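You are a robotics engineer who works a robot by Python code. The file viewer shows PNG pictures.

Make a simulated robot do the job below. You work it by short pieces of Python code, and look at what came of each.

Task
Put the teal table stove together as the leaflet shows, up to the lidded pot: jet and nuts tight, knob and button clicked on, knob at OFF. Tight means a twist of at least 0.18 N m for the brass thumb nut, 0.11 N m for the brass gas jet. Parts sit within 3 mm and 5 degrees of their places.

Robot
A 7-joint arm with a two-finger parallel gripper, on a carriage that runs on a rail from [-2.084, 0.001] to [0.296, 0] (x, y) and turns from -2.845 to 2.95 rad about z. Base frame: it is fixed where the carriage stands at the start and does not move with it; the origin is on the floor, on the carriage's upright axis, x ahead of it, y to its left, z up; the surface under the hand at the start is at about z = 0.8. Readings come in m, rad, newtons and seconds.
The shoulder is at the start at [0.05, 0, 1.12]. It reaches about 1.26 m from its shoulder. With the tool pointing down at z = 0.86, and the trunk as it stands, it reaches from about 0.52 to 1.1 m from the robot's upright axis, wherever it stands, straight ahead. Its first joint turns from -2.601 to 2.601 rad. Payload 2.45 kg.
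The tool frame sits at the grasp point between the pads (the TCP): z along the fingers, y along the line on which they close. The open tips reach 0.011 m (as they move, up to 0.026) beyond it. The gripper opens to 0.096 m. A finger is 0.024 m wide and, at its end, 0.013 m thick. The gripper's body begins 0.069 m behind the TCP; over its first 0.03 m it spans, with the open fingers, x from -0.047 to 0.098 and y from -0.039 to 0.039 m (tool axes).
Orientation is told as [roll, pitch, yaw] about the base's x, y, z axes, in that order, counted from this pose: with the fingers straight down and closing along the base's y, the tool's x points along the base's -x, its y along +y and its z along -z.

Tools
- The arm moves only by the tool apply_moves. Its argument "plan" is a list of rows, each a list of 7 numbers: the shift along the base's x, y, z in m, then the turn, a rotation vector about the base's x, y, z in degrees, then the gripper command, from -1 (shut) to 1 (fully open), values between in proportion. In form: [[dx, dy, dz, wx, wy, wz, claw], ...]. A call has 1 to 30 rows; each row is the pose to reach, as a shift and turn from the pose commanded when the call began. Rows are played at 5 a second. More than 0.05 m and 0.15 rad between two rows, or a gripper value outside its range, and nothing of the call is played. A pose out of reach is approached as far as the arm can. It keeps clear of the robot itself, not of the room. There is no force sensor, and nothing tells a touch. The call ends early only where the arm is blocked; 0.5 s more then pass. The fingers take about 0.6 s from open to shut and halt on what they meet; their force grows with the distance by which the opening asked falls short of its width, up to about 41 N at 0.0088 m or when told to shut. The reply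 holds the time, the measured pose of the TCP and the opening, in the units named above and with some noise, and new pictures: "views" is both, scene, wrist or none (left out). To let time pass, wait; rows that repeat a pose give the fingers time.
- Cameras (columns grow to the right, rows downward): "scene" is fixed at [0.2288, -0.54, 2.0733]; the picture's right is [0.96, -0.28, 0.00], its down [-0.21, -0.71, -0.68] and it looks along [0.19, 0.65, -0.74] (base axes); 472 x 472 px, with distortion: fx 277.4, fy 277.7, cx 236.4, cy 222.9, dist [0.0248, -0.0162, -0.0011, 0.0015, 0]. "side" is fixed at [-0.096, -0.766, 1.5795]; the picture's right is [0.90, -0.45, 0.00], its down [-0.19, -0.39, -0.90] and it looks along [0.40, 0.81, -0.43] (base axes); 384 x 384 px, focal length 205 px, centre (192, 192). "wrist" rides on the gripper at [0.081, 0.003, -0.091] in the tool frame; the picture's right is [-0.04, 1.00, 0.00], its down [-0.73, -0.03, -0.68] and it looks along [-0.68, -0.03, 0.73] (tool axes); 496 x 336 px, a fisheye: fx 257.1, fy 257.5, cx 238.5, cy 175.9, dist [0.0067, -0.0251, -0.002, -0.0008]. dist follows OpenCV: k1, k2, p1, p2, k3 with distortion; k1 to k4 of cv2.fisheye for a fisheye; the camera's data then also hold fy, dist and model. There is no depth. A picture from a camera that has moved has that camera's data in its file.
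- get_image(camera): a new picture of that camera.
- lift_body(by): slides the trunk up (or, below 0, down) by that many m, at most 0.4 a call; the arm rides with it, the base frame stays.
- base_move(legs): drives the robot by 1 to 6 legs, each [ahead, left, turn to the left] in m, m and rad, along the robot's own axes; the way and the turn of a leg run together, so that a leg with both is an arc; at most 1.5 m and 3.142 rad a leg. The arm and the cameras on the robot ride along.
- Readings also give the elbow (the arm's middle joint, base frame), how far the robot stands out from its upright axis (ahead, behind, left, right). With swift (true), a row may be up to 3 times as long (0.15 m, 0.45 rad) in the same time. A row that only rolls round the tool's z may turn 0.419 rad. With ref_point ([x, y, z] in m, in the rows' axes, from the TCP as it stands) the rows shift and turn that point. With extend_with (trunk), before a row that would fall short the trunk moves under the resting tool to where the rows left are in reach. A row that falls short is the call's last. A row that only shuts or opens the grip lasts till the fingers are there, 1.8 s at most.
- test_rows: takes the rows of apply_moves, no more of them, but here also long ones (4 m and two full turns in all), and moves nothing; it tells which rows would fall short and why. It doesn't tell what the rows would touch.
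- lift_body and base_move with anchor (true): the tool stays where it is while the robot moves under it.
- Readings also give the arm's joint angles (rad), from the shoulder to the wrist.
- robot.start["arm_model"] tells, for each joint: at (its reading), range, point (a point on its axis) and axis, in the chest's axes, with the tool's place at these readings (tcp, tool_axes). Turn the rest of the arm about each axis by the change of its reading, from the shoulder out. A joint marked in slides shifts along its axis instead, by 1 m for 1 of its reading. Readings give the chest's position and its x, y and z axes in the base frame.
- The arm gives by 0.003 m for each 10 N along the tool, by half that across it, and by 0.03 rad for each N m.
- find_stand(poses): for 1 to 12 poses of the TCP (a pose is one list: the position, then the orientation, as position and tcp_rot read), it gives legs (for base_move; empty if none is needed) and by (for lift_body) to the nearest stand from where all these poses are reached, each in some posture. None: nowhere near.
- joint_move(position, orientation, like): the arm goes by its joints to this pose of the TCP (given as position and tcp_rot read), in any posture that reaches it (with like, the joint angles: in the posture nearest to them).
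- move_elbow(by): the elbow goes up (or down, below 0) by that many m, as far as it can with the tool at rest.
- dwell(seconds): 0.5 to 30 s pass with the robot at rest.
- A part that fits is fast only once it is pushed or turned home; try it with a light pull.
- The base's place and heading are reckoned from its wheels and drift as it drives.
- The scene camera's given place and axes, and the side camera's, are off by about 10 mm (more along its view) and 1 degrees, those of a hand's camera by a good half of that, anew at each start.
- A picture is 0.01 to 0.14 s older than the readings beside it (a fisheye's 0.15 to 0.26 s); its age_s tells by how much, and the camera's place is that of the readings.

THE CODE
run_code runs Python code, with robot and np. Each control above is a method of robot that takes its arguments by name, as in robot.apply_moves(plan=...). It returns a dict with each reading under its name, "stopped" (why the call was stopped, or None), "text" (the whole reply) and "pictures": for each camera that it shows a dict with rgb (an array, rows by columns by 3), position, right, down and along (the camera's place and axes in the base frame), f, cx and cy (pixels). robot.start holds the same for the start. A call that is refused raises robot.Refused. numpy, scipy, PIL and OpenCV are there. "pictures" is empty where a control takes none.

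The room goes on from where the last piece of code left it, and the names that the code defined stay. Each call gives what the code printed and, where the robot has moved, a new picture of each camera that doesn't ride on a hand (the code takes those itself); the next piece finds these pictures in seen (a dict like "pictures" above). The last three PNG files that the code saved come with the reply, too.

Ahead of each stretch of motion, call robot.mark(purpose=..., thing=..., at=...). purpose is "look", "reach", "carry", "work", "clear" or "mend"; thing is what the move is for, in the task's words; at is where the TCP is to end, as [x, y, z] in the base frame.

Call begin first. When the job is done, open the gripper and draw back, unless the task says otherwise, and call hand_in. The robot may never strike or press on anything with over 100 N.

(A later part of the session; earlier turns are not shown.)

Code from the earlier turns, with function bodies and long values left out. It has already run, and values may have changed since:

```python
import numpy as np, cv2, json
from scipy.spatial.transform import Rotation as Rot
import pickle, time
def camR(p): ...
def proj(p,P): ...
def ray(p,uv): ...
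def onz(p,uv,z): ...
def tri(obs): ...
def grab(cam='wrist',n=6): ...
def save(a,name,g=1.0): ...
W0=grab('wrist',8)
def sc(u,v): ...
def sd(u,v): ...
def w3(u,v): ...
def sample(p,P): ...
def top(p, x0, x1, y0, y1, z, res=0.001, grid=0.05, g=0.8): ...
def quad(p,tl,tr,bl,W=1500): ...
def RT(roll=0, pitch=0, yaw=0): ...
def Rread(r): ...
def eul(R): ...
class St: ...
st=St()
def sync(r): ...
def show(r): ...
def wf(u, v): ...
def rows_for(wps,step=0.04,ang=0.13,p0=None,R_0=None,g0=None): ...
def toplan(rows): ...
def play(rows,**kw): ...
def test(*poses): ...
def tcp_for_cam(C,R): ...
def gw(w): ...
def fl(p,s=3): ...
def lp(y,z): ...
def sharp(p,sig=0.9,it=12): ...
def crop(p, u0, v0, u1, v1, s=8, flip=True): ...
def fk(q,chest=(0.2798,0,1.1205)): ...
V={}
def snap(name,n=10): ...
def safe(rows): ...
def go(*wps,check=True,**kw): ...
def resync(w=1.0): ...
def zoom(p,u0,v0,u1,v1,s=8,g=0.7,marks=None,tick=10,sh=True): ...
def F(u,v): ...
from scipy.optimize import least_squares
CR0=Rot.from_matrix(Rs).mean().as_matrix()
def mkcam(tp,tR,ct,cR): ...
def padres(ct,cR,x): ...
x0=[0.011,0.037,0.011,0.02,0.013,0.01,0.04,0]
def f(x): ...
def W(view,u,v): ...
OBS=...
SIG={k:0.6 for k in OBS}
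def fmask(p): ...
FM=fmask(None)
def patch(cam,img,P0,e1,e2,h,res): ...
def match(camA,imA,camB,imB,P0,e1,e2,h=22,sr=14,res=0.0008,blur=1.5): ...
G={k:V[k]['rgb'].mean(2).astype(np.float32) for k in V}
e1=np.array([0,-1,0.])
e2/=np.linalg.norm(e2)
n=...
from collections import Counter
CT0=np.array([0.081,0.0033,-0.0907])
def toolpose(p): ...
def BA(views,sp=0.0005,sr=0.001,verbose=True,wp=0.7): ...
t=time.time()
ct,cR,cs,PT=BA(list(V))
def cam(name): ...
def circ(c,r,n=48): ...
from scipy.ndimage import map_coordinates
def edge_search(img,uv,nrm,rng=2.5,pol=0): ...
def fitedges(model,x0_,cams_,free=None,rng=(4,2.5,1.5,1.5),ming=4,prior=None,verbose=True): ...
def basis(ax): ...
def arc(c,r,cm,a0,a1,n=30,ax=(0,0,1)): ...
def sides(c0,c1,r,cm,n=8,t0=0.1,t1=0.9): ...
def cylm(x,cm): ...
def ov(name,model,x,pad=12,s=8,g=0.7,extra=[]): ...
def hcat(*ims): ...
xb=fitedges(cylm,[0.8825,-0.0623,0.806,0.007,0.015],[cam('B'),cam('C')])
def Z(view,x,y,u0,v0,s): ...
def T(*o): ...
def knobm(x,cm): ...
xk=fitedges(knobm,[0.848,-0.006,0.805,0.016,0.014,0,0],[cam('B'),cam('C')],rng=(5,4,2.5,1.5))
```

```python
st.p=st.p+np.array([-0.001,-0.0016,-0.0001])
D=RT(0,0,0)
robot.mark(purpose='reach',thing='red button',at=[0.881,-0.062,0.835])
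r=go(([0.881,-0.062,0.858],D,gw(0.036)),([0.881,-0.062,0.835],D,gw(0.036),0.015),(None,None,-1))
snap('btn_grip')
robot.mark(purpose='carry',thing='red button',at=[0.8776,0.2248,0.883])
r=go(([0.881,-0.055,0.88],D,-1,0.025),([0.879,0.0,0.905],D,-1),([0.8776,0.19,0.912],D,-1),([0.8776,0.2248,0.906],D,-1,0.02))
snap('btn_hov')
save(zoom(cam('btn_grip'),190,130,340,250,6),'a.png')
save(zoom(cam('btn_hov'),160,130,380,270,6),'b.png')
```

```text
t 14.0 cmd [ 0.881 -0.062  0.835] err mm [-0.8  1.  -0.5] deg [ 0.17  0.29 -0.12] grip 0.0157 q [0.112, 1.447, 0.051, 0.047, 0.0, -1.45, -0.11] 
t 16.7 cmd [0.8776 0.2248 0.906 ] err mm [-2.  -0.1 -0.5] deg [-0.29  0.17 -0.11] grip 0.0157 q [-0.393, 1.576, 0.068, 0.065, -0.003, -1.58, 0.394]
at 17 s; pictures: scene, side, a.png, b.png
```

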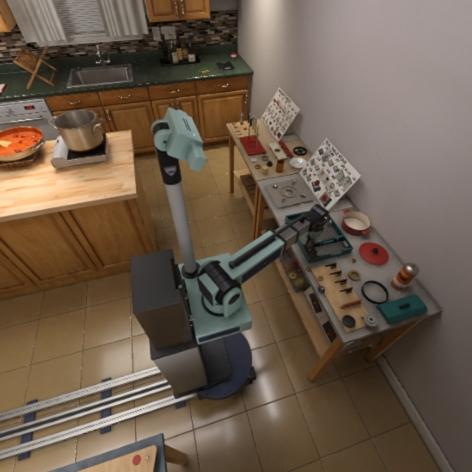

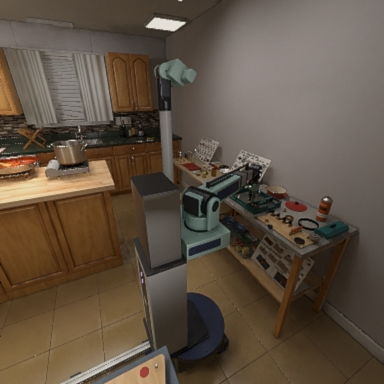

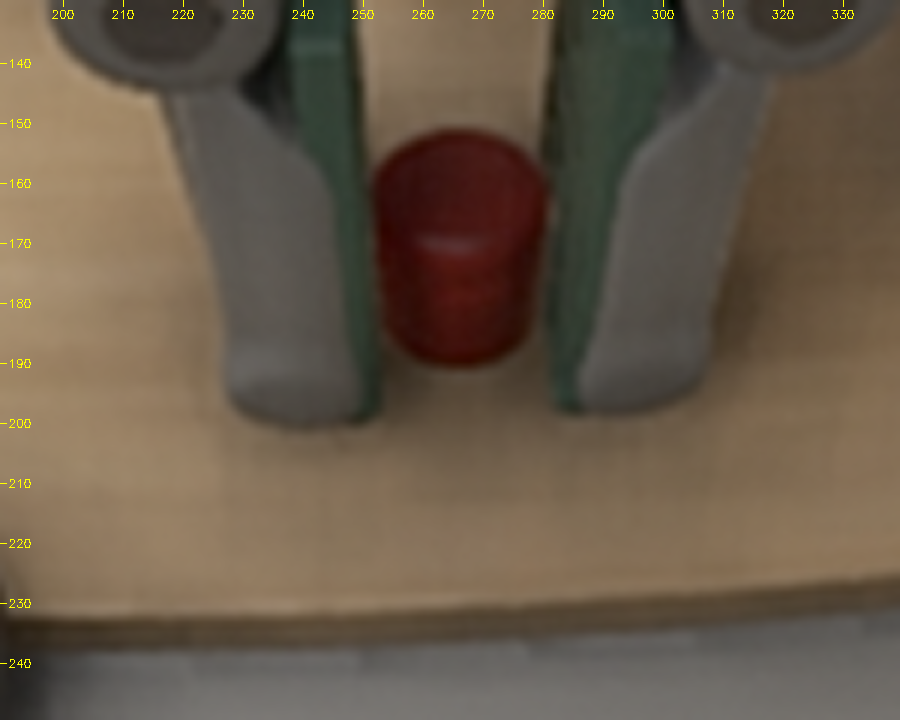

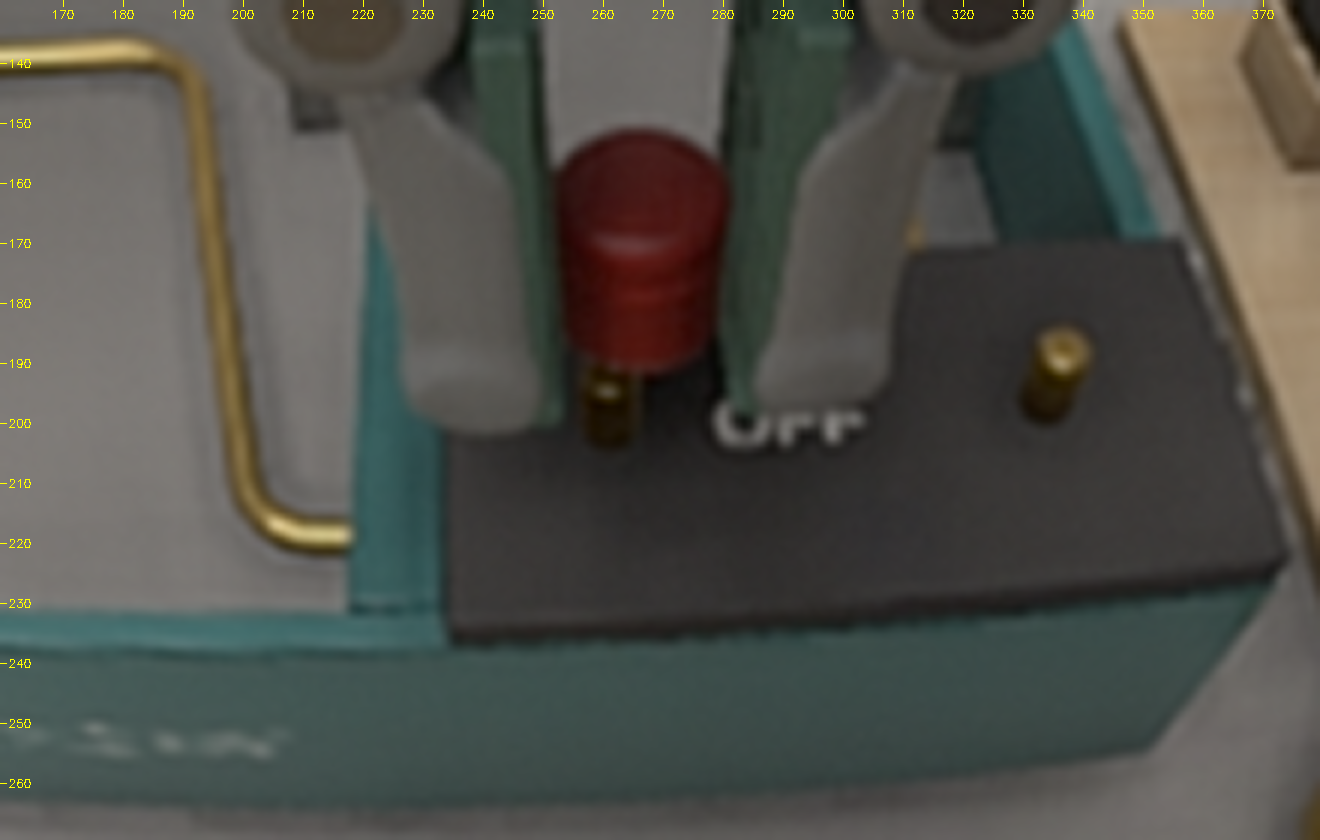

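```python
OBS['stemR']=[OBS['stemR'][0],Z('B',1022,520,140,225,9),Z('btn_hov',1063,348,160,130,6)]
OBS['stemL']=[OBS['stemL'][0],Z('B',287,514,140,225,9)]
OBS['panFR']=[Z('B',1409,841,140,225,9),Z('btn_hov',1287,553,160,130,6),W('W0',313,215)]
OBS['panRR']=[Z('B',1349,230,140,225,9),Z('btn_hov',1180,240,160,130,6),W('W0',332,292)]
OBS['panFL']=[Z('B',78,822,140,225,9),Z('btn_hov',446,632,160,130,6)]
OBS['O']=[Z('B',528,558,140,225,9),Z('btn_hov',741,419,160,130,6)]
OBS['button']=[('B',tuple(proj(cam('B'),[0.8811,-0.0621,0.8221]))),('C',tuple(proj(cam('C'),[0.8811,-0.0621,0.8221])))]
VW=['W0','W1','W2','W3','A','B','C','btn_hov']
ct,cR,cs,PT=BA(VW)
for k in ['stemL','stemR','panFR','panRR','panFL','O','button']: print(k,PT[k],[np.round(proj(cs[v],PT[k])-uv,1).tolist() for v,uv in OBS[k]])
def tpose(name):
    c=cam(name); M=camR(c).T@cR.T; return c['position']-M@ct,M
def toolcam(name):
    d=mkcam(np.zeros(3),np.eye(3),ct,cR); d['rgb']=V[name]['rgb']; return d
def cyl2(x,cm):
    c0=np.array([x[0],x[1],x[2]]); c1=c0+[0,0,x[4]]
    return [arc(c0,x[3],cm,-60,60),arc(c1,x[3]-0.0004,cm,115,245)]
xg=fitedges(cyl2,[0.8811,-0.0621,0.8065,0.0076,0.015],[cam('btn_grip')],free=[0,1,3,4])
tp,tR=tpose('btn_grip'); print(tp,eul(tR)); bt=tR.T@(xg[:3]-tp); print('button base in tool',bt)
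tp,tR=tpose('btn_hov'); print(tp,eul(tR),'button now',tp+tR@bt)
def stemm(x,cm):
    c0=np.array([x[0],x[1],x[2]]); c1=c0+[0,0,x[4]]
    return [arc(c0,x[3],cm,-80,80)]+sides(c0,c1,x[3],cm,t0=0,t1=0.7)
xs=fitedges(stemm,[0.878,0.2248,0.855,0.003,0.012],[cam('btn_hov'),cam('B')],free=[0,1,2,3],ming=2,rng=(2,1.5))
xs2=fitedges(stemm,[0.878,0.178,0.855,0.003,0.012],[cam('btn_hov'),cam('B')],free=[0,1,2,3],ming=2,rng=(2,1.5))
save(hcat(ov('btn_grip',cyl2,xg),ov('btn_hov',stemm,xs,g=0.5,pad=20),ov('btn_hov',stemm,xs2,g=0.5),ov('B',stemm,xs,g=0.5)),'a.png')
```

```text
ct [ 0.0854  0.0078 -0.0841] +-mm [0.7335 0.2224 1.2887] drot deg [-0.0174  0.2363  0.4521] +- [0.201  0.095  0.0526] pads [0.0114 0.0436 0.0109 0.0247 0.0134 0.0114 0.0481 0.0012]
W0 [ 1.4 -0.1  1.3] [ 0.   -0.01  0.02] n 21 rms 0.24
W1 [-4.8  0.5  0.3] [0.01 0.02 0.03] n 37 rms 0.22
W2 [-0.3  0.1 -0.3] [-0.01  0.01  0.01] n 10 rms 0.12
W3 [ 0.4 -0.1 -0. ] [ 0.01 -0.01 -0.01] n 14 rms 0.09
A [0.5 0.2 0.3] [ 0.01 -0.03 -0.01] n 21 rms 0.27
B [0.6 0.2 0.1] [ 0.01 -0.01 -0.04] n 17 rms 0.33
C [-0.   0.2 -0.3] [-0.02  0.02  0.02] n 7 rms 0.25
btn_hov [-1.3 -2.   0.1] [-0.01  0.01 -0.02] n 5 rms 0.29
stemL [0.8782 0.2252 0.8666] [[0.0, 0.1], [-0.0, -0.0]]
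stemR [0.8788 0.1786 0.8655] [[0.4, 0.3], [0.3, 0.1], [-0.5, -0.2]]
panFR [0.8575 0.1551 0.8548] [[0.3, 0.2], [-0.2, -0.3], [-0.3, 0.3]]
panRR [0.9023 0.1543 0.8536] [[0.0, 0.0], [-0.2, 0.1], [0.5, -0.2]]
panFL [0.8576 0.2434 0.8522] [[-0.3, -0.4], [0.3, 0.3]]
O [0.8792 0.2118 0.8553] [[0.2, 0.2], [-0.2, -0.2]]
button [ 0.8816 -0.062   0.8214] [[-0.0, -0.2], [-0.0, 0.1]]
fit [ 0.882  -0.0609  0.8065  0.0073  0.0164] med res px 0.06 n 60
[ 0.8798 -0.0608  0.8348] [ 0.0742  0.243  -0.1317]
button base in tool [-0.0023 -0.0001  0.0283]
[0.875  0.224  0.9066] [-0.267   0.2098 -0.1006] button now [0.8773 0.2237 0.8783]
fit [0.879  0.2257 0.8551 0.0028 0.012 ] med res px 0.06 n 92
code17:45: RuntimeWarning: invalid value encountered in arccos
  c0,c1=np.array(c0),np.array(c1); e1,e2,a=basis(c1-c0); v=cm['position']-c0; ph=np.arctan2(v@e2,v@e1); d=np.hypot(v@e1,v@e2); al=np.arccos(min(1,r/d)); out=[]
fit [0.8783 0.1785 0.8546 0.002  0.012 ] med res px 0.24 n 92
at 17 s; pictures: a.png
```

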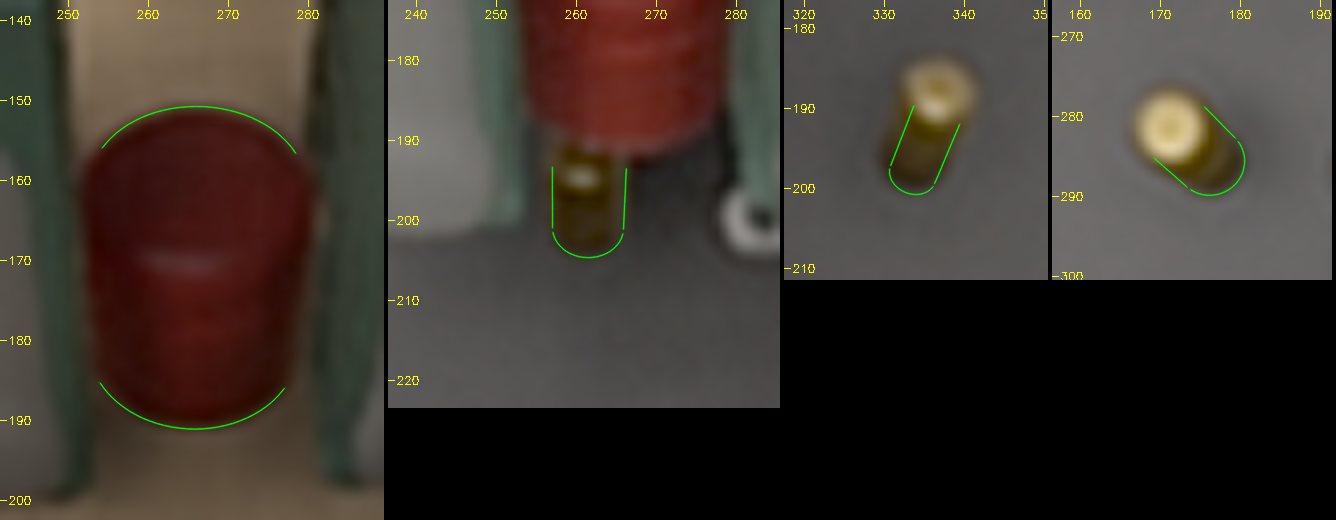

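```python
xh=fitedges(cyl2,[0.8773,0.2237,0.8783,0.0073,0.0164],[cam('btn_hov')],free=[0,1,3,4])
d=np.array([0.8788,0.2255])-xh[:2]; print(d)
P=st.p+np.r_[d,0]
robot.mark(purpose='carry',thing='red button',at=(P+[0,0,-0.018]).tolist())
r=go((P+[0,0,-0.007],D,-1,0.01),(P+[0,0,-0.018],D,-1,0.004))
snap('btn_in')
save(zoom(cam('btn_in'),190,110,390,250,6,0.6),'a.png')
print(toolpose(V['btn_in'])[0]-st.p)
```

```text
fit [0.877  0.2239 0.8783 0.0074 0.0166] med res px 0.07 n 59
[0.0018 0.0016]
t 17.8 cmd [0.8794 0.2264 0.888 ] err mm [-1.3  0.4  9.5] deg [-0.29 -0.06 -0.06] grip 0.0157 q [-0.394, 1.557, 0.068, 0.066, -0.003, -1.559, 0.396] 
[-0.0014  0.0012  0.0082]
at 18 s; pictures: scene, side, a.png
```

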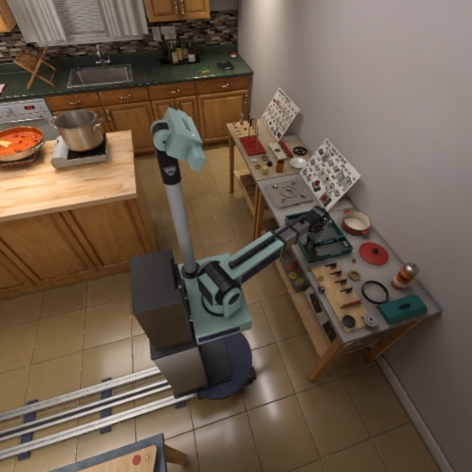

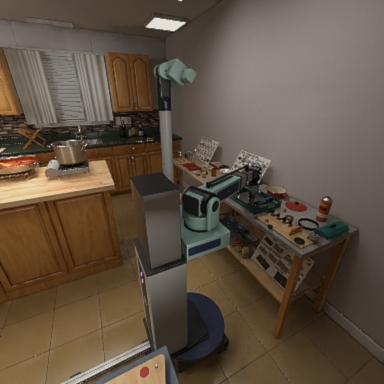

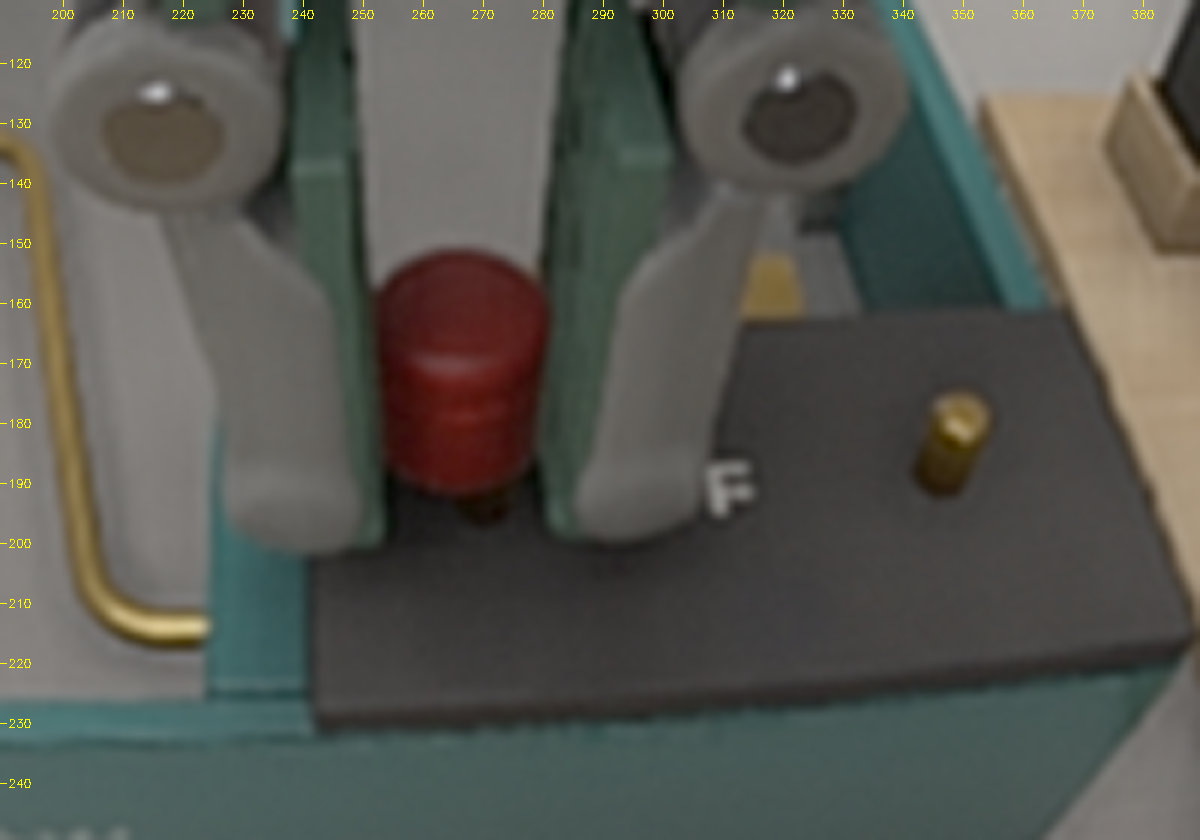

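```python
print(V['btn_in']['age_s'],V['btn_hov']['age_s'])
OBS['stemR'].append(Z('btn_in',961,414,190,110,6))
OBS['panFR'].append(Z('btn_in',1191,639,190,110,6))
OBS['panRR'].append(Z('btn_in',1063,310,190,110,6))
OBS['panFL'].append(Z('btn_in',316,718,190,110,6))
OBS['brl'].append(Z('btn_in',985,98,190,110,6)); OBS['brl'].append(Z('btn_hov',1120,27,160,130,6))
save(fl(sharp(V['btn_in'])),'a.png',0.7); save(fl(sharp(V['btn_grip'])),'b.png',0.7); save(fl(sharp(V['btn_hov'])),'c.png',0.7)
```

```text
0.19 0.203
at 18 s; pictures: a.png, b.png, c.png
```

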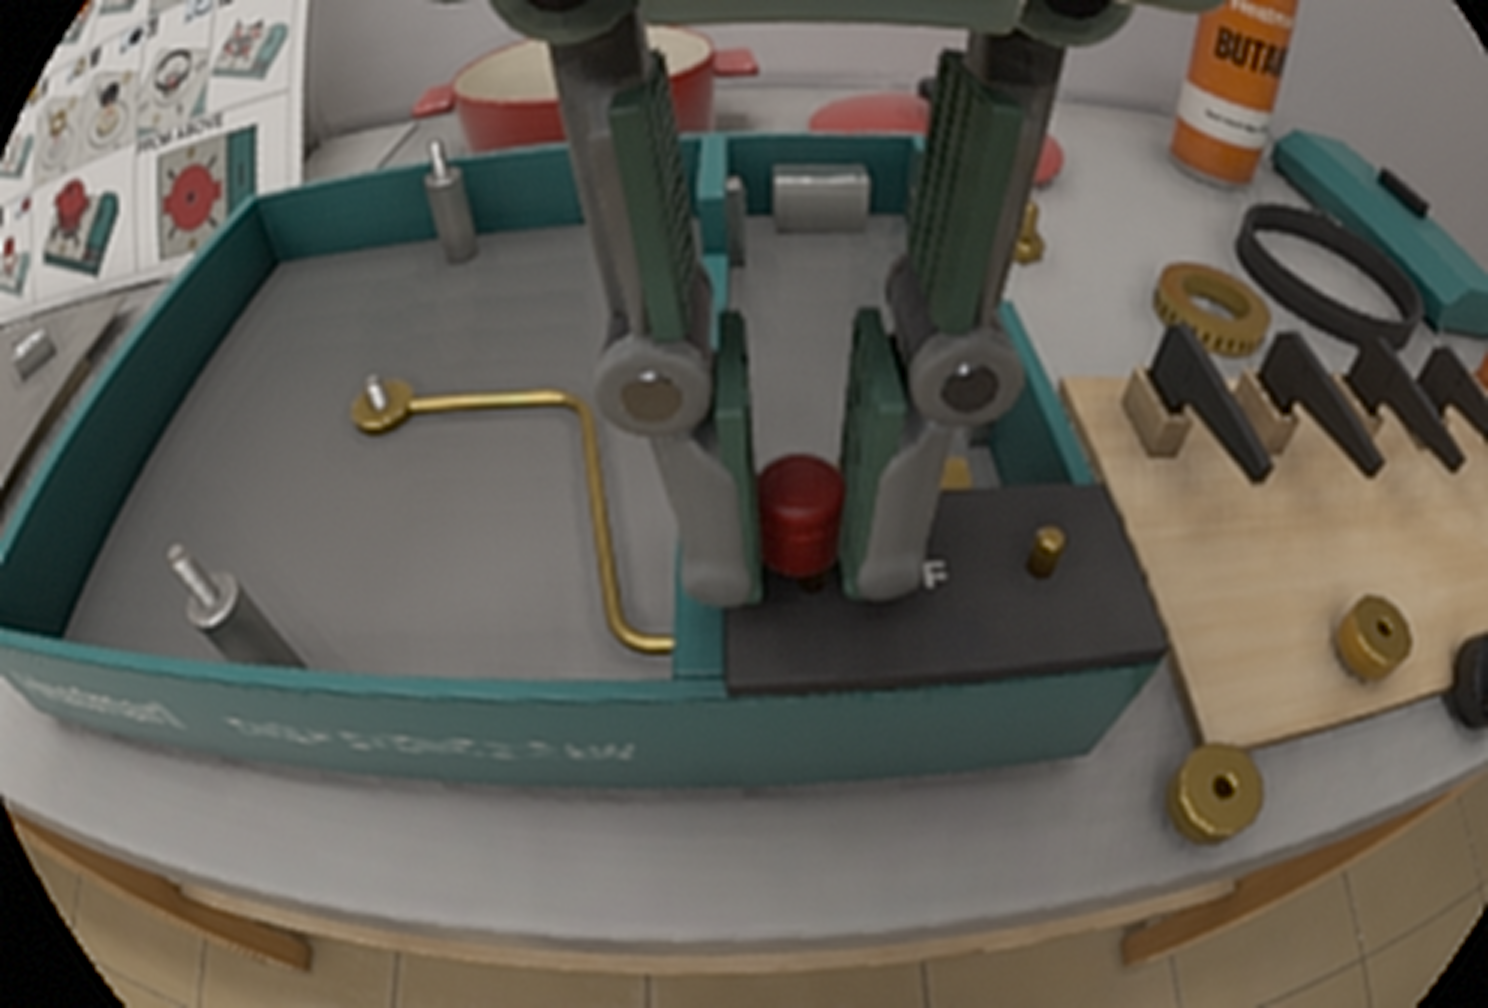

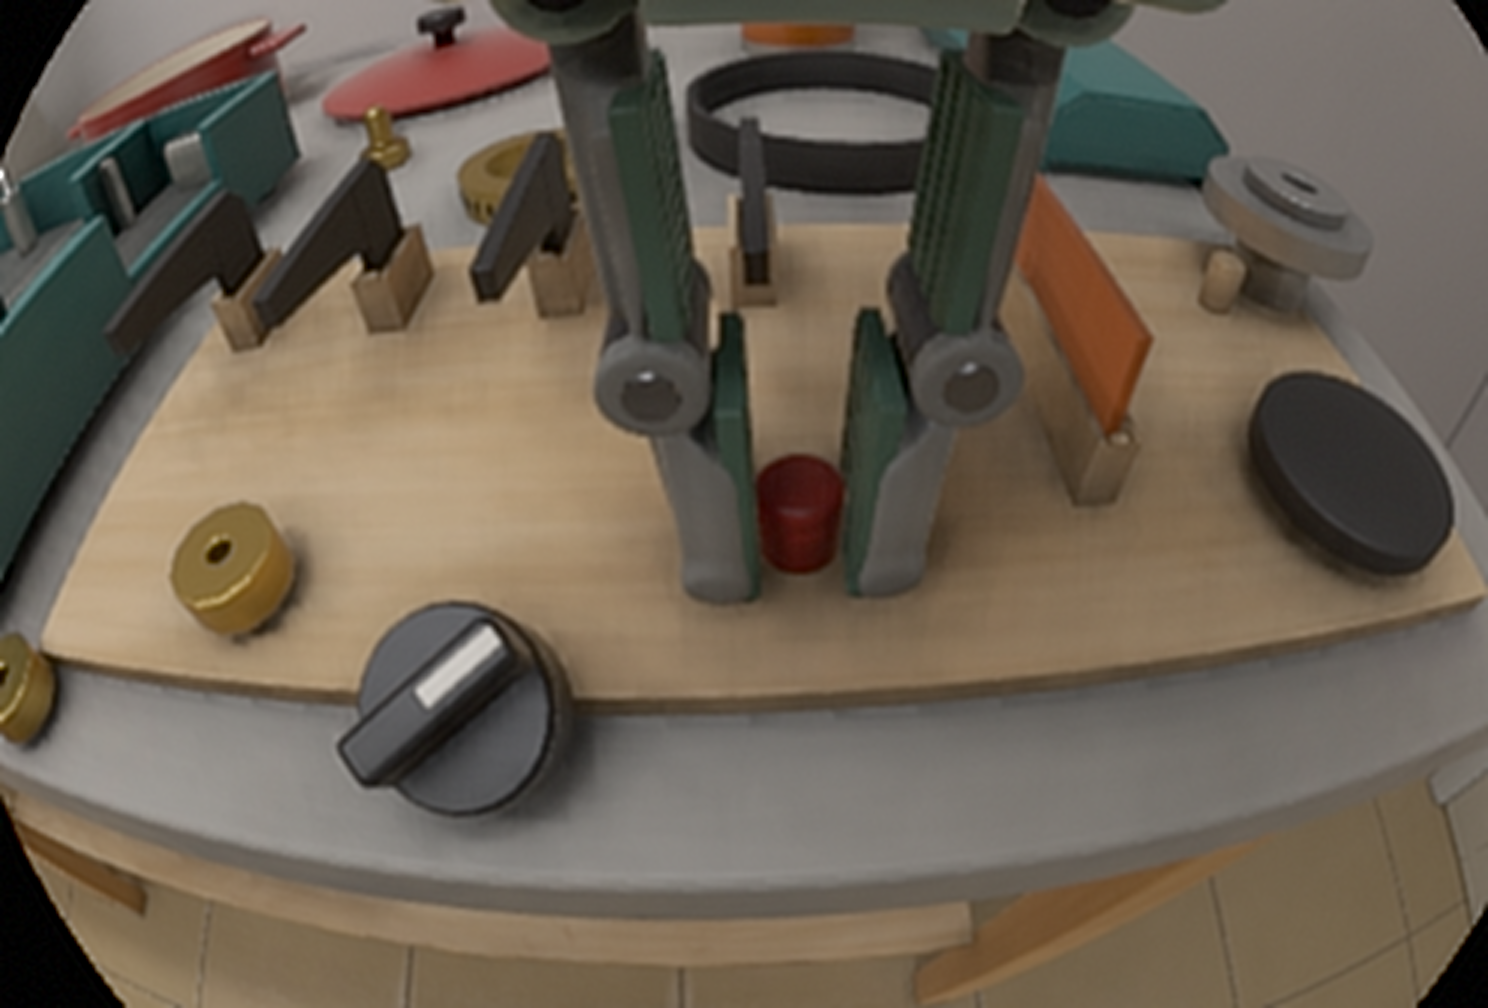

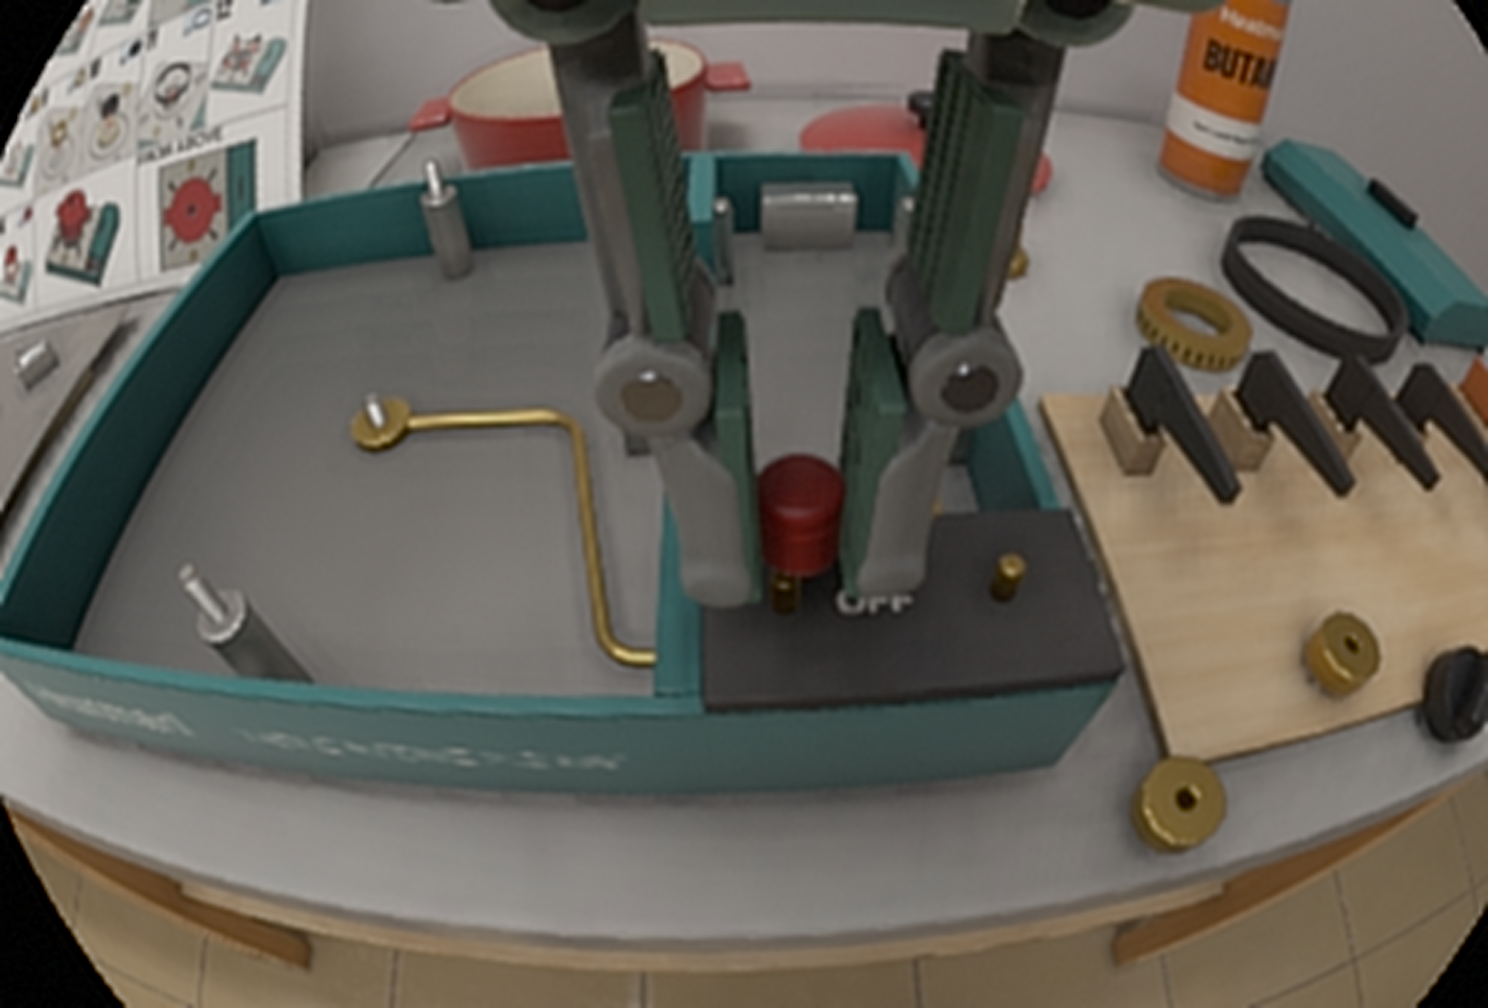

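```python
def add(view,**kw):
    for k,(u,v) in kw.items(): OBS.setdefault(k,[]); OBS[k]=[o for o in OBS[k] if o[0]!=view]+[W(view,u,v)]
add('btn_in',rearstud=(436,145),jetstud=(371,381),frontstud=(176,552),nut1=(1384,628),nut2=(1224,786),bodyRL=(250,198))
add('btn_hov',rearstud=(432,165),jetstud=(371,402),frontstud=(186,572),nut1=(1351,644),nut2=(1186,797),bodyRL=(251,214),bodyRR=(906,154))
add('btn_grip',nut1=(219,549),bfl=(41,650),jettop=(375,111),lidknob=(441,15),bodyRR=(274,72),bfr=(1483,592),k1=(493,634),k2=(424,699))
add('C',bfr=(1353,756)); add('B',frontstud=(53,756))
OBS['k1']+=[Z('C',408,603,105,212,9),Z('B',952,557,385,225,10)]; OBS['k2']+=[Z('C',263,727,105,212,9),Z('B',884,690,385,225,10)]
LAG={'W1':[1,0,0],'W2':[.053,.092,-.05],'W3':[0,1,0],'A':[-.1,-.27,-.04],'B':[-.075,-.16,-.025],'C':[-.03,-.255,-.04],'btn_hov':[0,.035,-.006]}
import inspect
def BA(views,sp=0.0005,sr=0.001,verbose=True,wp=0.7):
    names=[k for k in OBS if sum(v in views for v,_ in OBS[k])>=2]
    TP={k:toolpose(V[k]) for k in views}; nv=len(views)
    X0=np.array([tri([(mkcam(*TP[v],ct,cR),uv) for v,uv in OBS[k] if v in views])[0] for k in names])
    byv={v:[(i,uv,SIG.get(k,0.5)) for i,k in enumerate(names) for vv,uv in OBS[k] if vv==v] for v in views}
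    byv={v:(np.array([t[0] for t in l],int),np.array([t[1] for t in l]).reshape(-1,2),np.array([t[2] for t in l])) for v,l in byv.items()}
    Wm={}
    for v in views:
        Cv=np.eye(3)*(sp*(4 if v=='W0' else 1))**2
        if v in LAG: u=np.array(LAG[v],float); u/=np.linalg.norm(u); Cv=Cv+np.outer(u,u)*0.004**2
        Wm[v]=np.linalg.cholesky(np.linalg.inv(Cv)).T
    def cams(x):
        c=CT0+x[:3]; R=CR0@Rot.from_rotvec(x[3:6]).as_matrix(); d=x[14:14+6*nv].reshape(-1,6)
        return c,R,{v:mkcam(TP[v][0]+d[i,:3],Rot.from_rotvec(d[i,3:]).as_matrix()@TP[v][1],c,R) for i,v in enumerate(views)}
    def f(x):
        c,R,cs=cams(x); X=x[14+6*nv:].reshape(-1,3); d=x[14:14+6*nv].reshape(-1,6)
        out=[x[:3]/0.005,x[3:6]/0.01,np.array(padres(c,R,x[6:14]))*wp]
        for i,v in enumerate(views): out+=[Wm[v]@d[i,:3],d[i,3:]/sr/(2 if v in LAG else 1)]
        for v in views:
            I,uv,sg=byv[v]
            if len(I): out.append(((proj(cs[v],X[I])-uv)/sg[:,None]).ravel())
        return np.concatenate(out)
    xi=np.r_[ct-CT0,Rot.from_matrix(CR0.T@cR).as_rotvec(),[0.0112,0.0437,0.011,0.0248,0.0129,0.0115,0.048,0.001],np.zeros(6*nv),X0.ravel()]
    m=len(f(xi)); S=np.zeros((m,len(xi)),bool); n0=m-6*nv-2*sum(len(byv[v][0]) for v in views)
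    S[:n0,:14]=1; S[n0:n0+6*nv,14:14+6*nv]=np.kron(np.eye(nv),np.ones((6,6)))>0; row=n0+6*nv
    for i,v in enumerate(views):
        for j in byv[v][0]:
            S[row:row+2,:6]=1; S[row:row+2,14+6*i:20+6*i]=1; S[row:row+2,14+6*nv+3*j:17+6*nv+3*j]=1; row+=2
    from scipy.optimize._numdiff import approx_derivative,group_columns
    from scipy.sparse import csr_matrix
    Ss=csr_matrix(S); gr=group_columns(Ss); x=xi
    for it in range(15):
        r=f(x); J=approx_derivative(f,x,method='2-point',abs_step=1e-7,sparsity=(Ss,gr),f0=r).toarray()
        w=1/np.sqrt(1+(r/1.5)**2); H=J.T@(J*w[:,None]); dx=-np.linalg.solve(H+1e-3*np.eye(len(x)),J.T@(w*r)); x=x+dx
        if np.abs(dx).max()<2e-6: break
    c,R,cs=cams(x); X=x[14+6*nv:].reshape(-1,3); sd_=np.sqrt(np.diag(np.linalg.inv(H+1e-3*np.eye(len(x)))))
    if verbose:
        print('ct',c,'+-mm',sd_[:3]*1000,'drot deg',np.degrees(x[3:6]),'+-',np.degrees(sd_[3:6]),'pads',x[6:14])
        for i,v in enumerate(views):
            I,uv,sg=byv[v]; d=x[14+6*i:20+6*i]
            print(v,np.round(d[:3]*1000,1),np.round(np.degrees(d[3:]),2),'n',len(I),'rms',np.round(np.sqrt(np.mean((proj(cs[v],X[I])-uv)**2)),2) if len(I) else '')
    return c,R,cs,dict(zip(names,X))
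VW+=['btn_grip','btn_in']
ct,cR,cs,PT=BA(VW)
def pts():
    for k in PT:
        if not (k[0]=='L' and k[1].isdigit()): print(k,PT[k],'max res %.1f'%max(np.abs(proj(cs[v],PT[k])-uv).max() for v,uv in OBS[k] if v in cs))
pts()
xg=fitedges(cyl2,[0.8811,-0.0621,0.8065,0.0076,0.015],[cam('btn_grip')],free=[0,1,3,4])
tp,tR=tpose('btn_grip'); bt=tR.T@(xg[:3]-tp); print('button base in tool',bt)
tp,tR=tpose('btn_in'); b=tp+tR@bt; print(tp,eul(tR),'button now',b)
xh=fitedges(cyl2,np.r_[b,0.0073,0.0164],[cam('btn_in')],free=[0,1,3,4])
xs=fitedges(stemm,[0.878,0.2248,0.855,0.003,0.012],[cam('btn_hov'),cam('B')],free=[0,1,2,3],ming=2,rng=(2,1.5))
save(hcat(ov('btn_in',stemm,xs,g=0.5,pad=25,extra=cyl2(xh,cam('btn_in'))),ov('btn_hov',stemm,xs,g=0.5,pad=20)),'a.png')
```

```text
ct [ 0.0854  0.0081 -0.084 ] +-mm [0.7656 0.2414 1.3199] drot deg [-0.1473  0.0923  0.4461] +- [0.196  0.1055 0.0522] pads [0.0113 0.0434 0.0107 0.0244 0.0134 0.0114 0.0479 0.0012]
W0 [ 1.3 -0.3  1.5] [ 0.01 -0.    0.02] n 21 rms 0.25
W1 [-6.1  0.3  0.1] [0.08 0.   0.04] n 37 rms 0.21
W2 [-0.8 -1.   0.1] [-0.07  0.02  0.03] n 10 rms 0.12
W3 [ 0.2 -2.2  0.1] [ 0.03 -0.02 -0.03] n 14 rms 0.08
A [0.8 1.9 0.5] [-0.02 -0.07 -0.09] n 21 rms 0.26
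B [0.4 0.7 0.4] [ 0.1  -0.04 -0.02] n 20 rms 0.35
C [0.2 2.4 0.1] [-0.    0.03  0.05] n 10 rms 0.21
btn_hov [-0.1 -3.2  0.5] [-0.06 -0.08 -0.04] n 13 rms 0.47
btn_grip [-0.1 -0.  -0.3] [-0.02  0.01 -0.  ] n 8 rms 0.26
btn_in [ 0.3 -0.   0.2] [-0.01  0.02  0.  ] n 11 rms 0.31
stemL [0.878  0.225  0.8685] max res 0.0
stemR [0.8778 0.179  0.8697] max res 0.4
jetstud [0.9861 0.3644 0.8286] max res 0.7
rearstud [1.0972 0.3648 0.8682] max res 1.0
nut1 [0.8708 0.0498 0.8221] max res 0.5
nut2 [0.8388 0.1226 0.8137] max res 0.4
brl [0.9998 0.1188 0.8057] max res 1.8
bfl [0.8524 0.1193 0.8063] max res 0.6
bodyRL [1.1156 0.4828 0.8524] max res 1.0
bodyRR [1.1138 0.1555 0.8534] max res 0.8
lidknob [1.236  0.1152 0.838 ] max res 0.3
trayhole [1.0921 0.7164 0.8165] max res 0.3
jettop [1.1033 0.1035 0.8254] max res 0.5
button [ 0.8815 -0.0599  0.823 ] max res 0.0
leafBR [1.145  0.4815 0.8031] max res 0.6
traycorner [1.1168 0.604  0.8131] max res 0.6
panFR [0.8571 0.156  0.8585] max res 0.9
panRR [0.9009 0.1553 0.858 ] max res 0.7
panFL [0.8569 0.2415 0.8574] max res 0.9
O [0.8781 0.2112 0.86  ] max res 0.1
frontstud [0.8784 0.3648 0.8714] max res 0.3
bfr [ 0.8522 -0.2321  0.8043] max res 0.2
k1 [ 0.8473 -0.0173  0.8331] max res 0.3
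k2 [ 0.8389 -0.007   0.8296] max res 0.4
fit [ 0.8819 -0.061   0.8065  0.0073  0.0164] med res px 0.06 n 60
button base in tool [-0.0023 -0.0002  0.028 ]
[0.8783 0.2277 0.8964] [-0.204   0.0082 -0.1096] button now [0.8807 0.2274 0.8684]
fit [0.8806 0.2275 0.8684 0.0075 0.0161] med res px 0.06 n 60
fit [0.8781 0.2248 0.8591 0.0025 0.012 ] med res px 0.06 n 92
at 18 s; pictures: a.png
```

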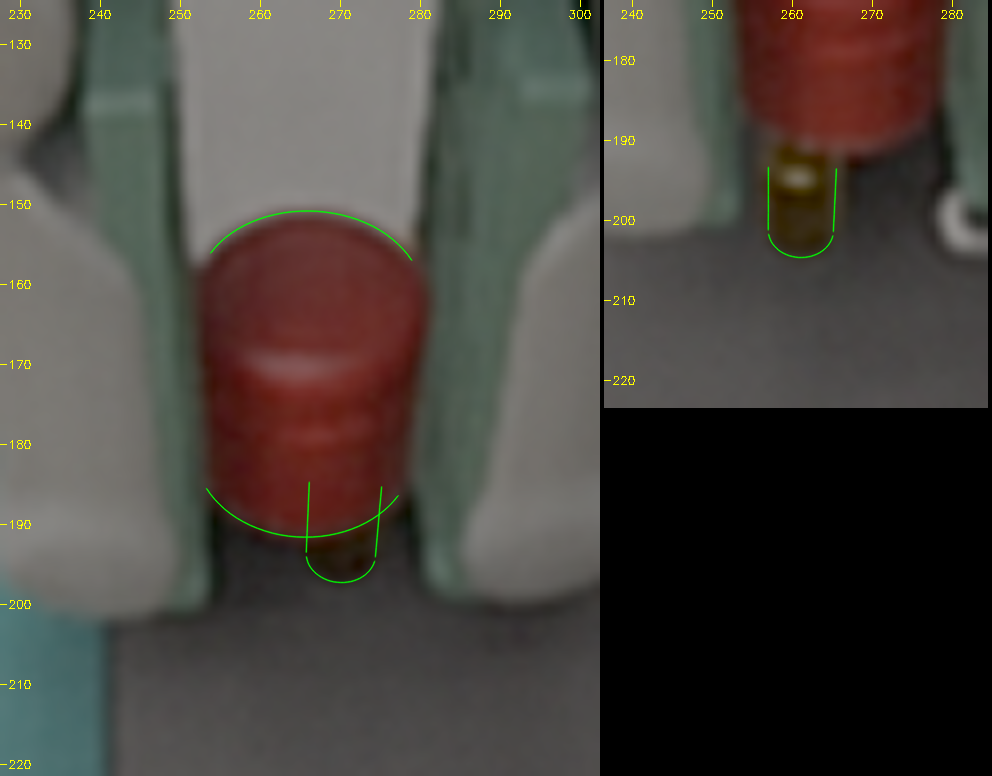

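```python
P=np.array([0.8768,0.2238,0])
robot.mark(purpose='mend',thing='red button',at=[0.8768,0.2238,0.889])
r=go(([0.8794,0.2264,0.8985],D,-1,0.011),(P+[0,0,0.8995],D,-1),(P+[0,0,0.898],D,-1),(P+[0,0,0.889],D,-1,0.003))
snap('btn_in2')
save(zoom(cam('btn_in2'),190,110,390,250,6,0.6),'a.png')
print(toolpose(V['btn_in2'])[0]-st.p)
```

```text
t 19.4 cmd [0.8768 0.2238 0.889 ] err mm [-1.1  1.2 -0.3] deg [-0.23  0.12 -0.23] grip 0.0157 q [-0.391, 1.546, 0.068, 0.065, -0.002, -1.552, 0.393] 
[-0.0002  0.0015 -0.0002]
at 19 s; pictures: scene, side, a.png
```

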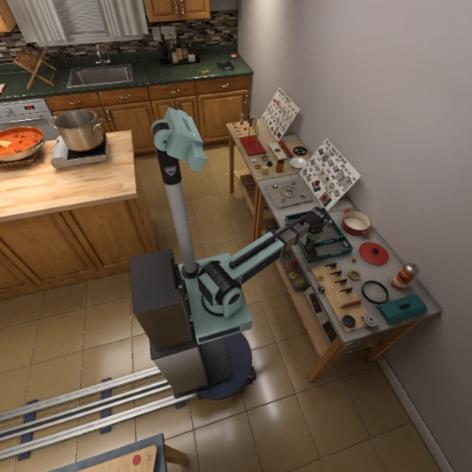

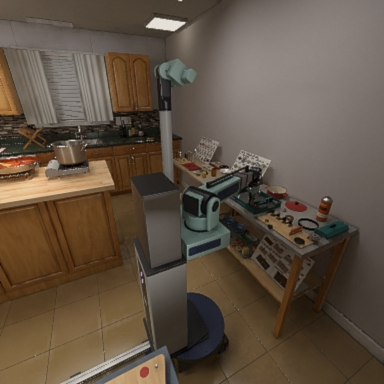

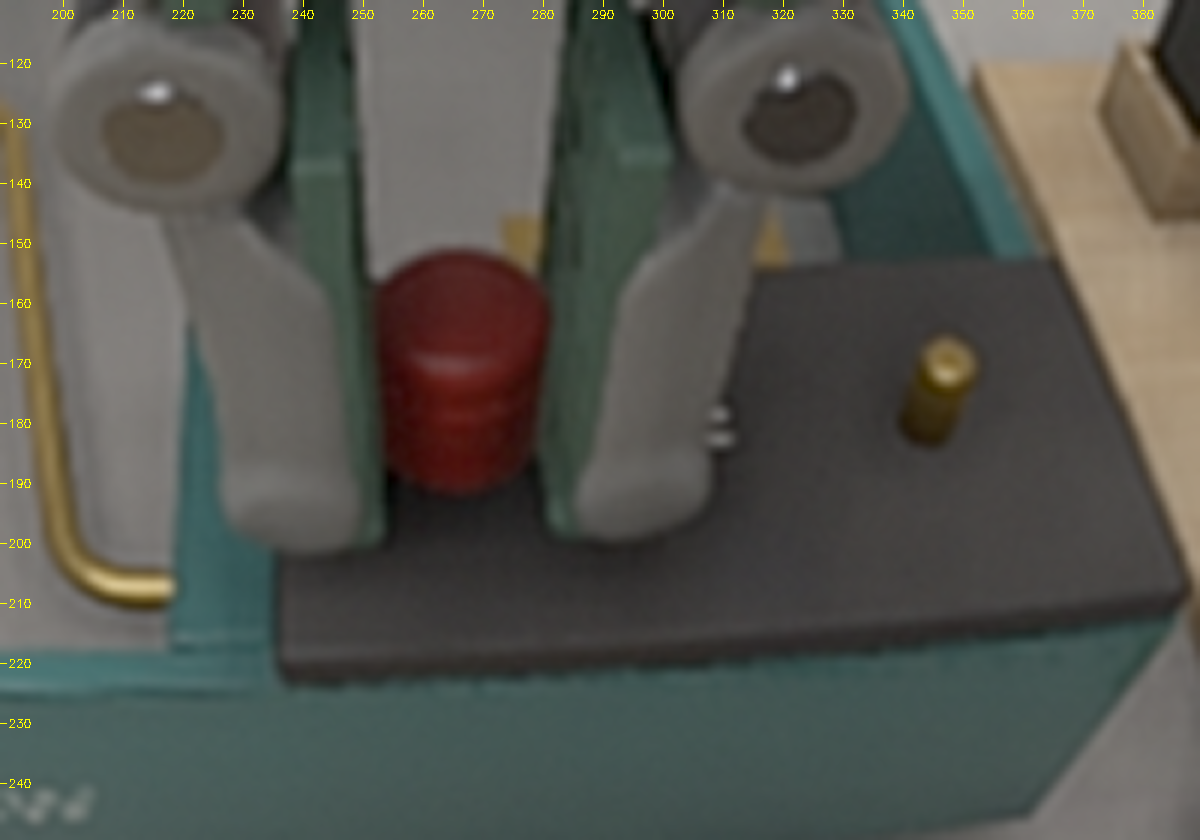

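```python
robot.mark(purpose='work',thing='red button',at=[0.8768,0.2238,0.878])
r=go((P+[0,0,0.878],D,-1,0.003))
snap('btn_press'); zp=toolpose(V['btn_press'])[0]; print(zp)
r=go((P+[0,0,zp[2]+0.003],D,-1,0.004),(None,None,None))
snap('btn_pull'); print(toolpose(V['btn_pull'])[0])
save(hcat(zoom(cam('btn_press'),230,130,370,230,5,0.6),zoom(cam('btn_pull'),230,130,370,230,5,0.6)),'a.png')
```

```text
t 20.4 cmd [0.8768 0.2238 0.878 ] err mm [-1.5  1.   8.4] deg [-0.11  0.   -0.23] grip 0.0157 q [-0.391, 1.539, 0.068, 0.065, -0.003, -1.543, 0.394] 
[0.8766 0.2254 0.8859]
t 21.2 cmd [0.8768 0.2238 0.8889] err mm [-1.4  1.  -2.5] deg [-0.29  0.29 -0.11] grip 0.0157 q [-0.391, 1.543, 0.068, 0.065, -0.002, -1.55, 0.393] 
[0.8761 0.2254 0.8868]
at 21 s; pictures: scene, side, a.png
```

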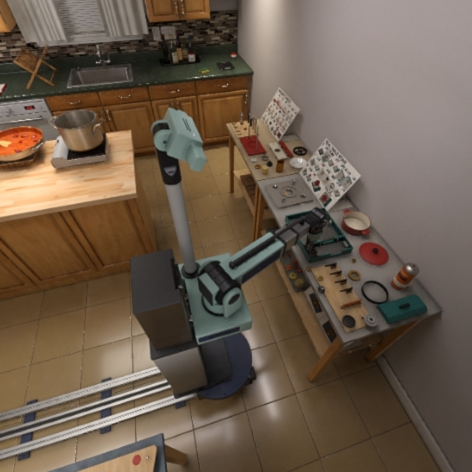

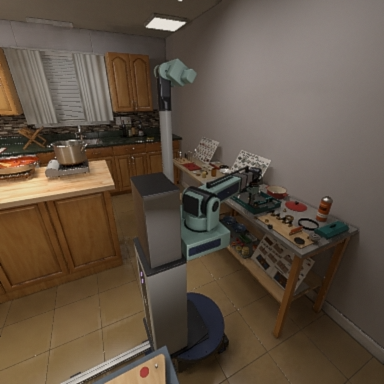

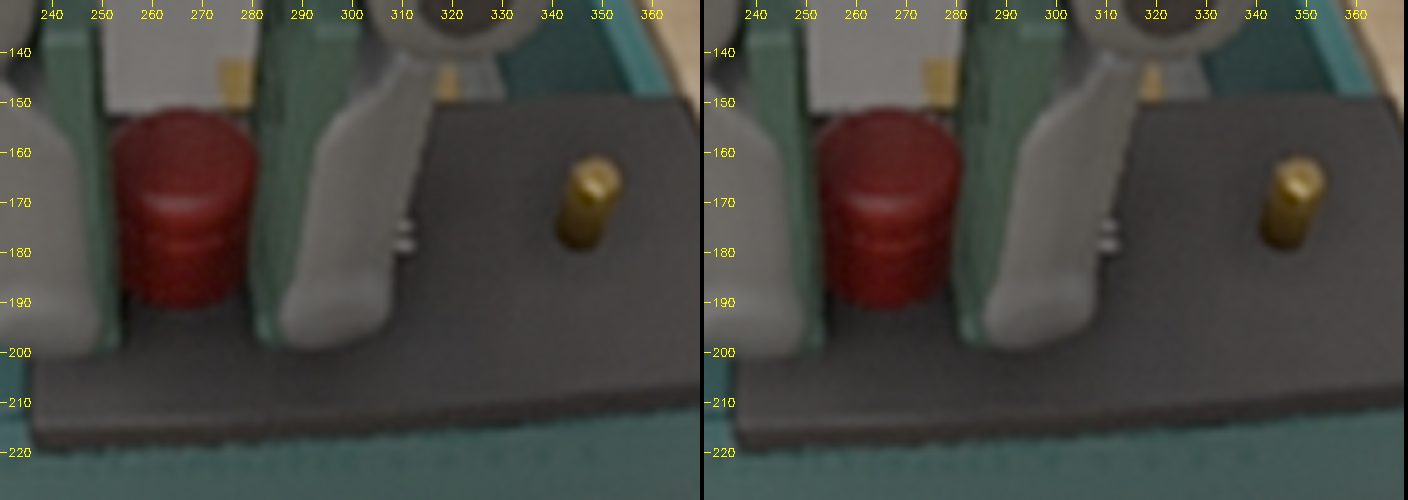

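```python
def knobf(x):
    ax=np.array([x[3],x[4],1.]); ax/=np.linalg.norm(ax)
    d=np.array([np.cos(x[5]),np.sin(x[5]),0]); d[2]=-(d@ax)/ax[2]; d/=np.linalg.norm(d)
    return np.array(x[:3]),d,np.cross(ax,d),ax   # disc top centre, pointer, left, axis
def seg(a,b,n=10): return np.array(a)+np.linspace(0,1,n)[:,None]*(np.array(b)-np.array(a))
def knobm(x,cm):
    c,d,l,ax=knobf(x); r,hd,hb,L,w,wl0,wl1,ww=x[6:14]
    tc=lambda a0,a1:c+r*(np.cos(np.radians(np.linspace(a0,a1,20)))[:,None]*d+np.sin(np.radians(np.linspace(a0,a1,20)))[:,None]*l)
    t=c+ax*hb
    wh=[seg(t+d*(wl0+.001)+l*s*ww,t+d*(wl1-.001)+l*s*ww) for s in(1,-1)]+[seg(t+d*q-l*ww*.5,t+d*q+l*ww*.5,4) for q in(wl0,wl1)]
    if cm['rgb'] is V['B']['rgb']:
        return [arc(c-ax*hd,r,cm,-60,60,ax=ax)]
    return [tc(50,140),tc(205,290),arc(c-ax*hd,r,cm,-50,40,ax=ax),seg(t-d*L-l*w*.7,t-d*L+l*w*.7,6),seg(t-d*L*.95+l*w,t-d*L*.65+l*w,6)]+wh
x=[0.8425,-0.005,0.819,-0.3,0,np.radians(-51),0.0165,0.013,0.011,0.015,0.004,0,0.0138,0.002]
def pri(y):
    c,d,l,ax=knobf(y); t=c+ax*y[8]
    return np.r_[(t+d*(y[12]-0.0004)-PT['k1'])/0.0005,(t+d*(y[11]+0.0004)-PT['k2'])/0.0005]
xk=fitedges(knobm,x,[cam('B'),cam('C'),cam('btn_grip')],rng=(5,4,2.5,1.5,1.5),prior=pri)
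print(knobf(xk),np.degrees(np.arctan(xk[3:5])),np.degrees(xk[5]))
save(hcat(ov('btn_grip',knobm,xk,s=7),ov('C',knobm,xk,s=7),ov('B',knobm,xk,s=7,pad=20)),'a.png')
```

```text
fit [ 0.8435 -0.006   0.8176 -0.4336  0.0048 -0.911   0.0167  0.0116  0.0128  0.0149  0.0037  0.0007  0.0152  0.0017] med res px 0.14 n 229
(array([ 0.8435, -0.006 ,  0.8176]), array([ 0.5918, -0.7629,  0.2603]), array([0.7011, 0.6465, 0.3009]), array([-0.3978,  0.0044,  0.9175])) [-23.4403   0.2758] -52.19807560170797
at 21 s; pictures: a.png
```

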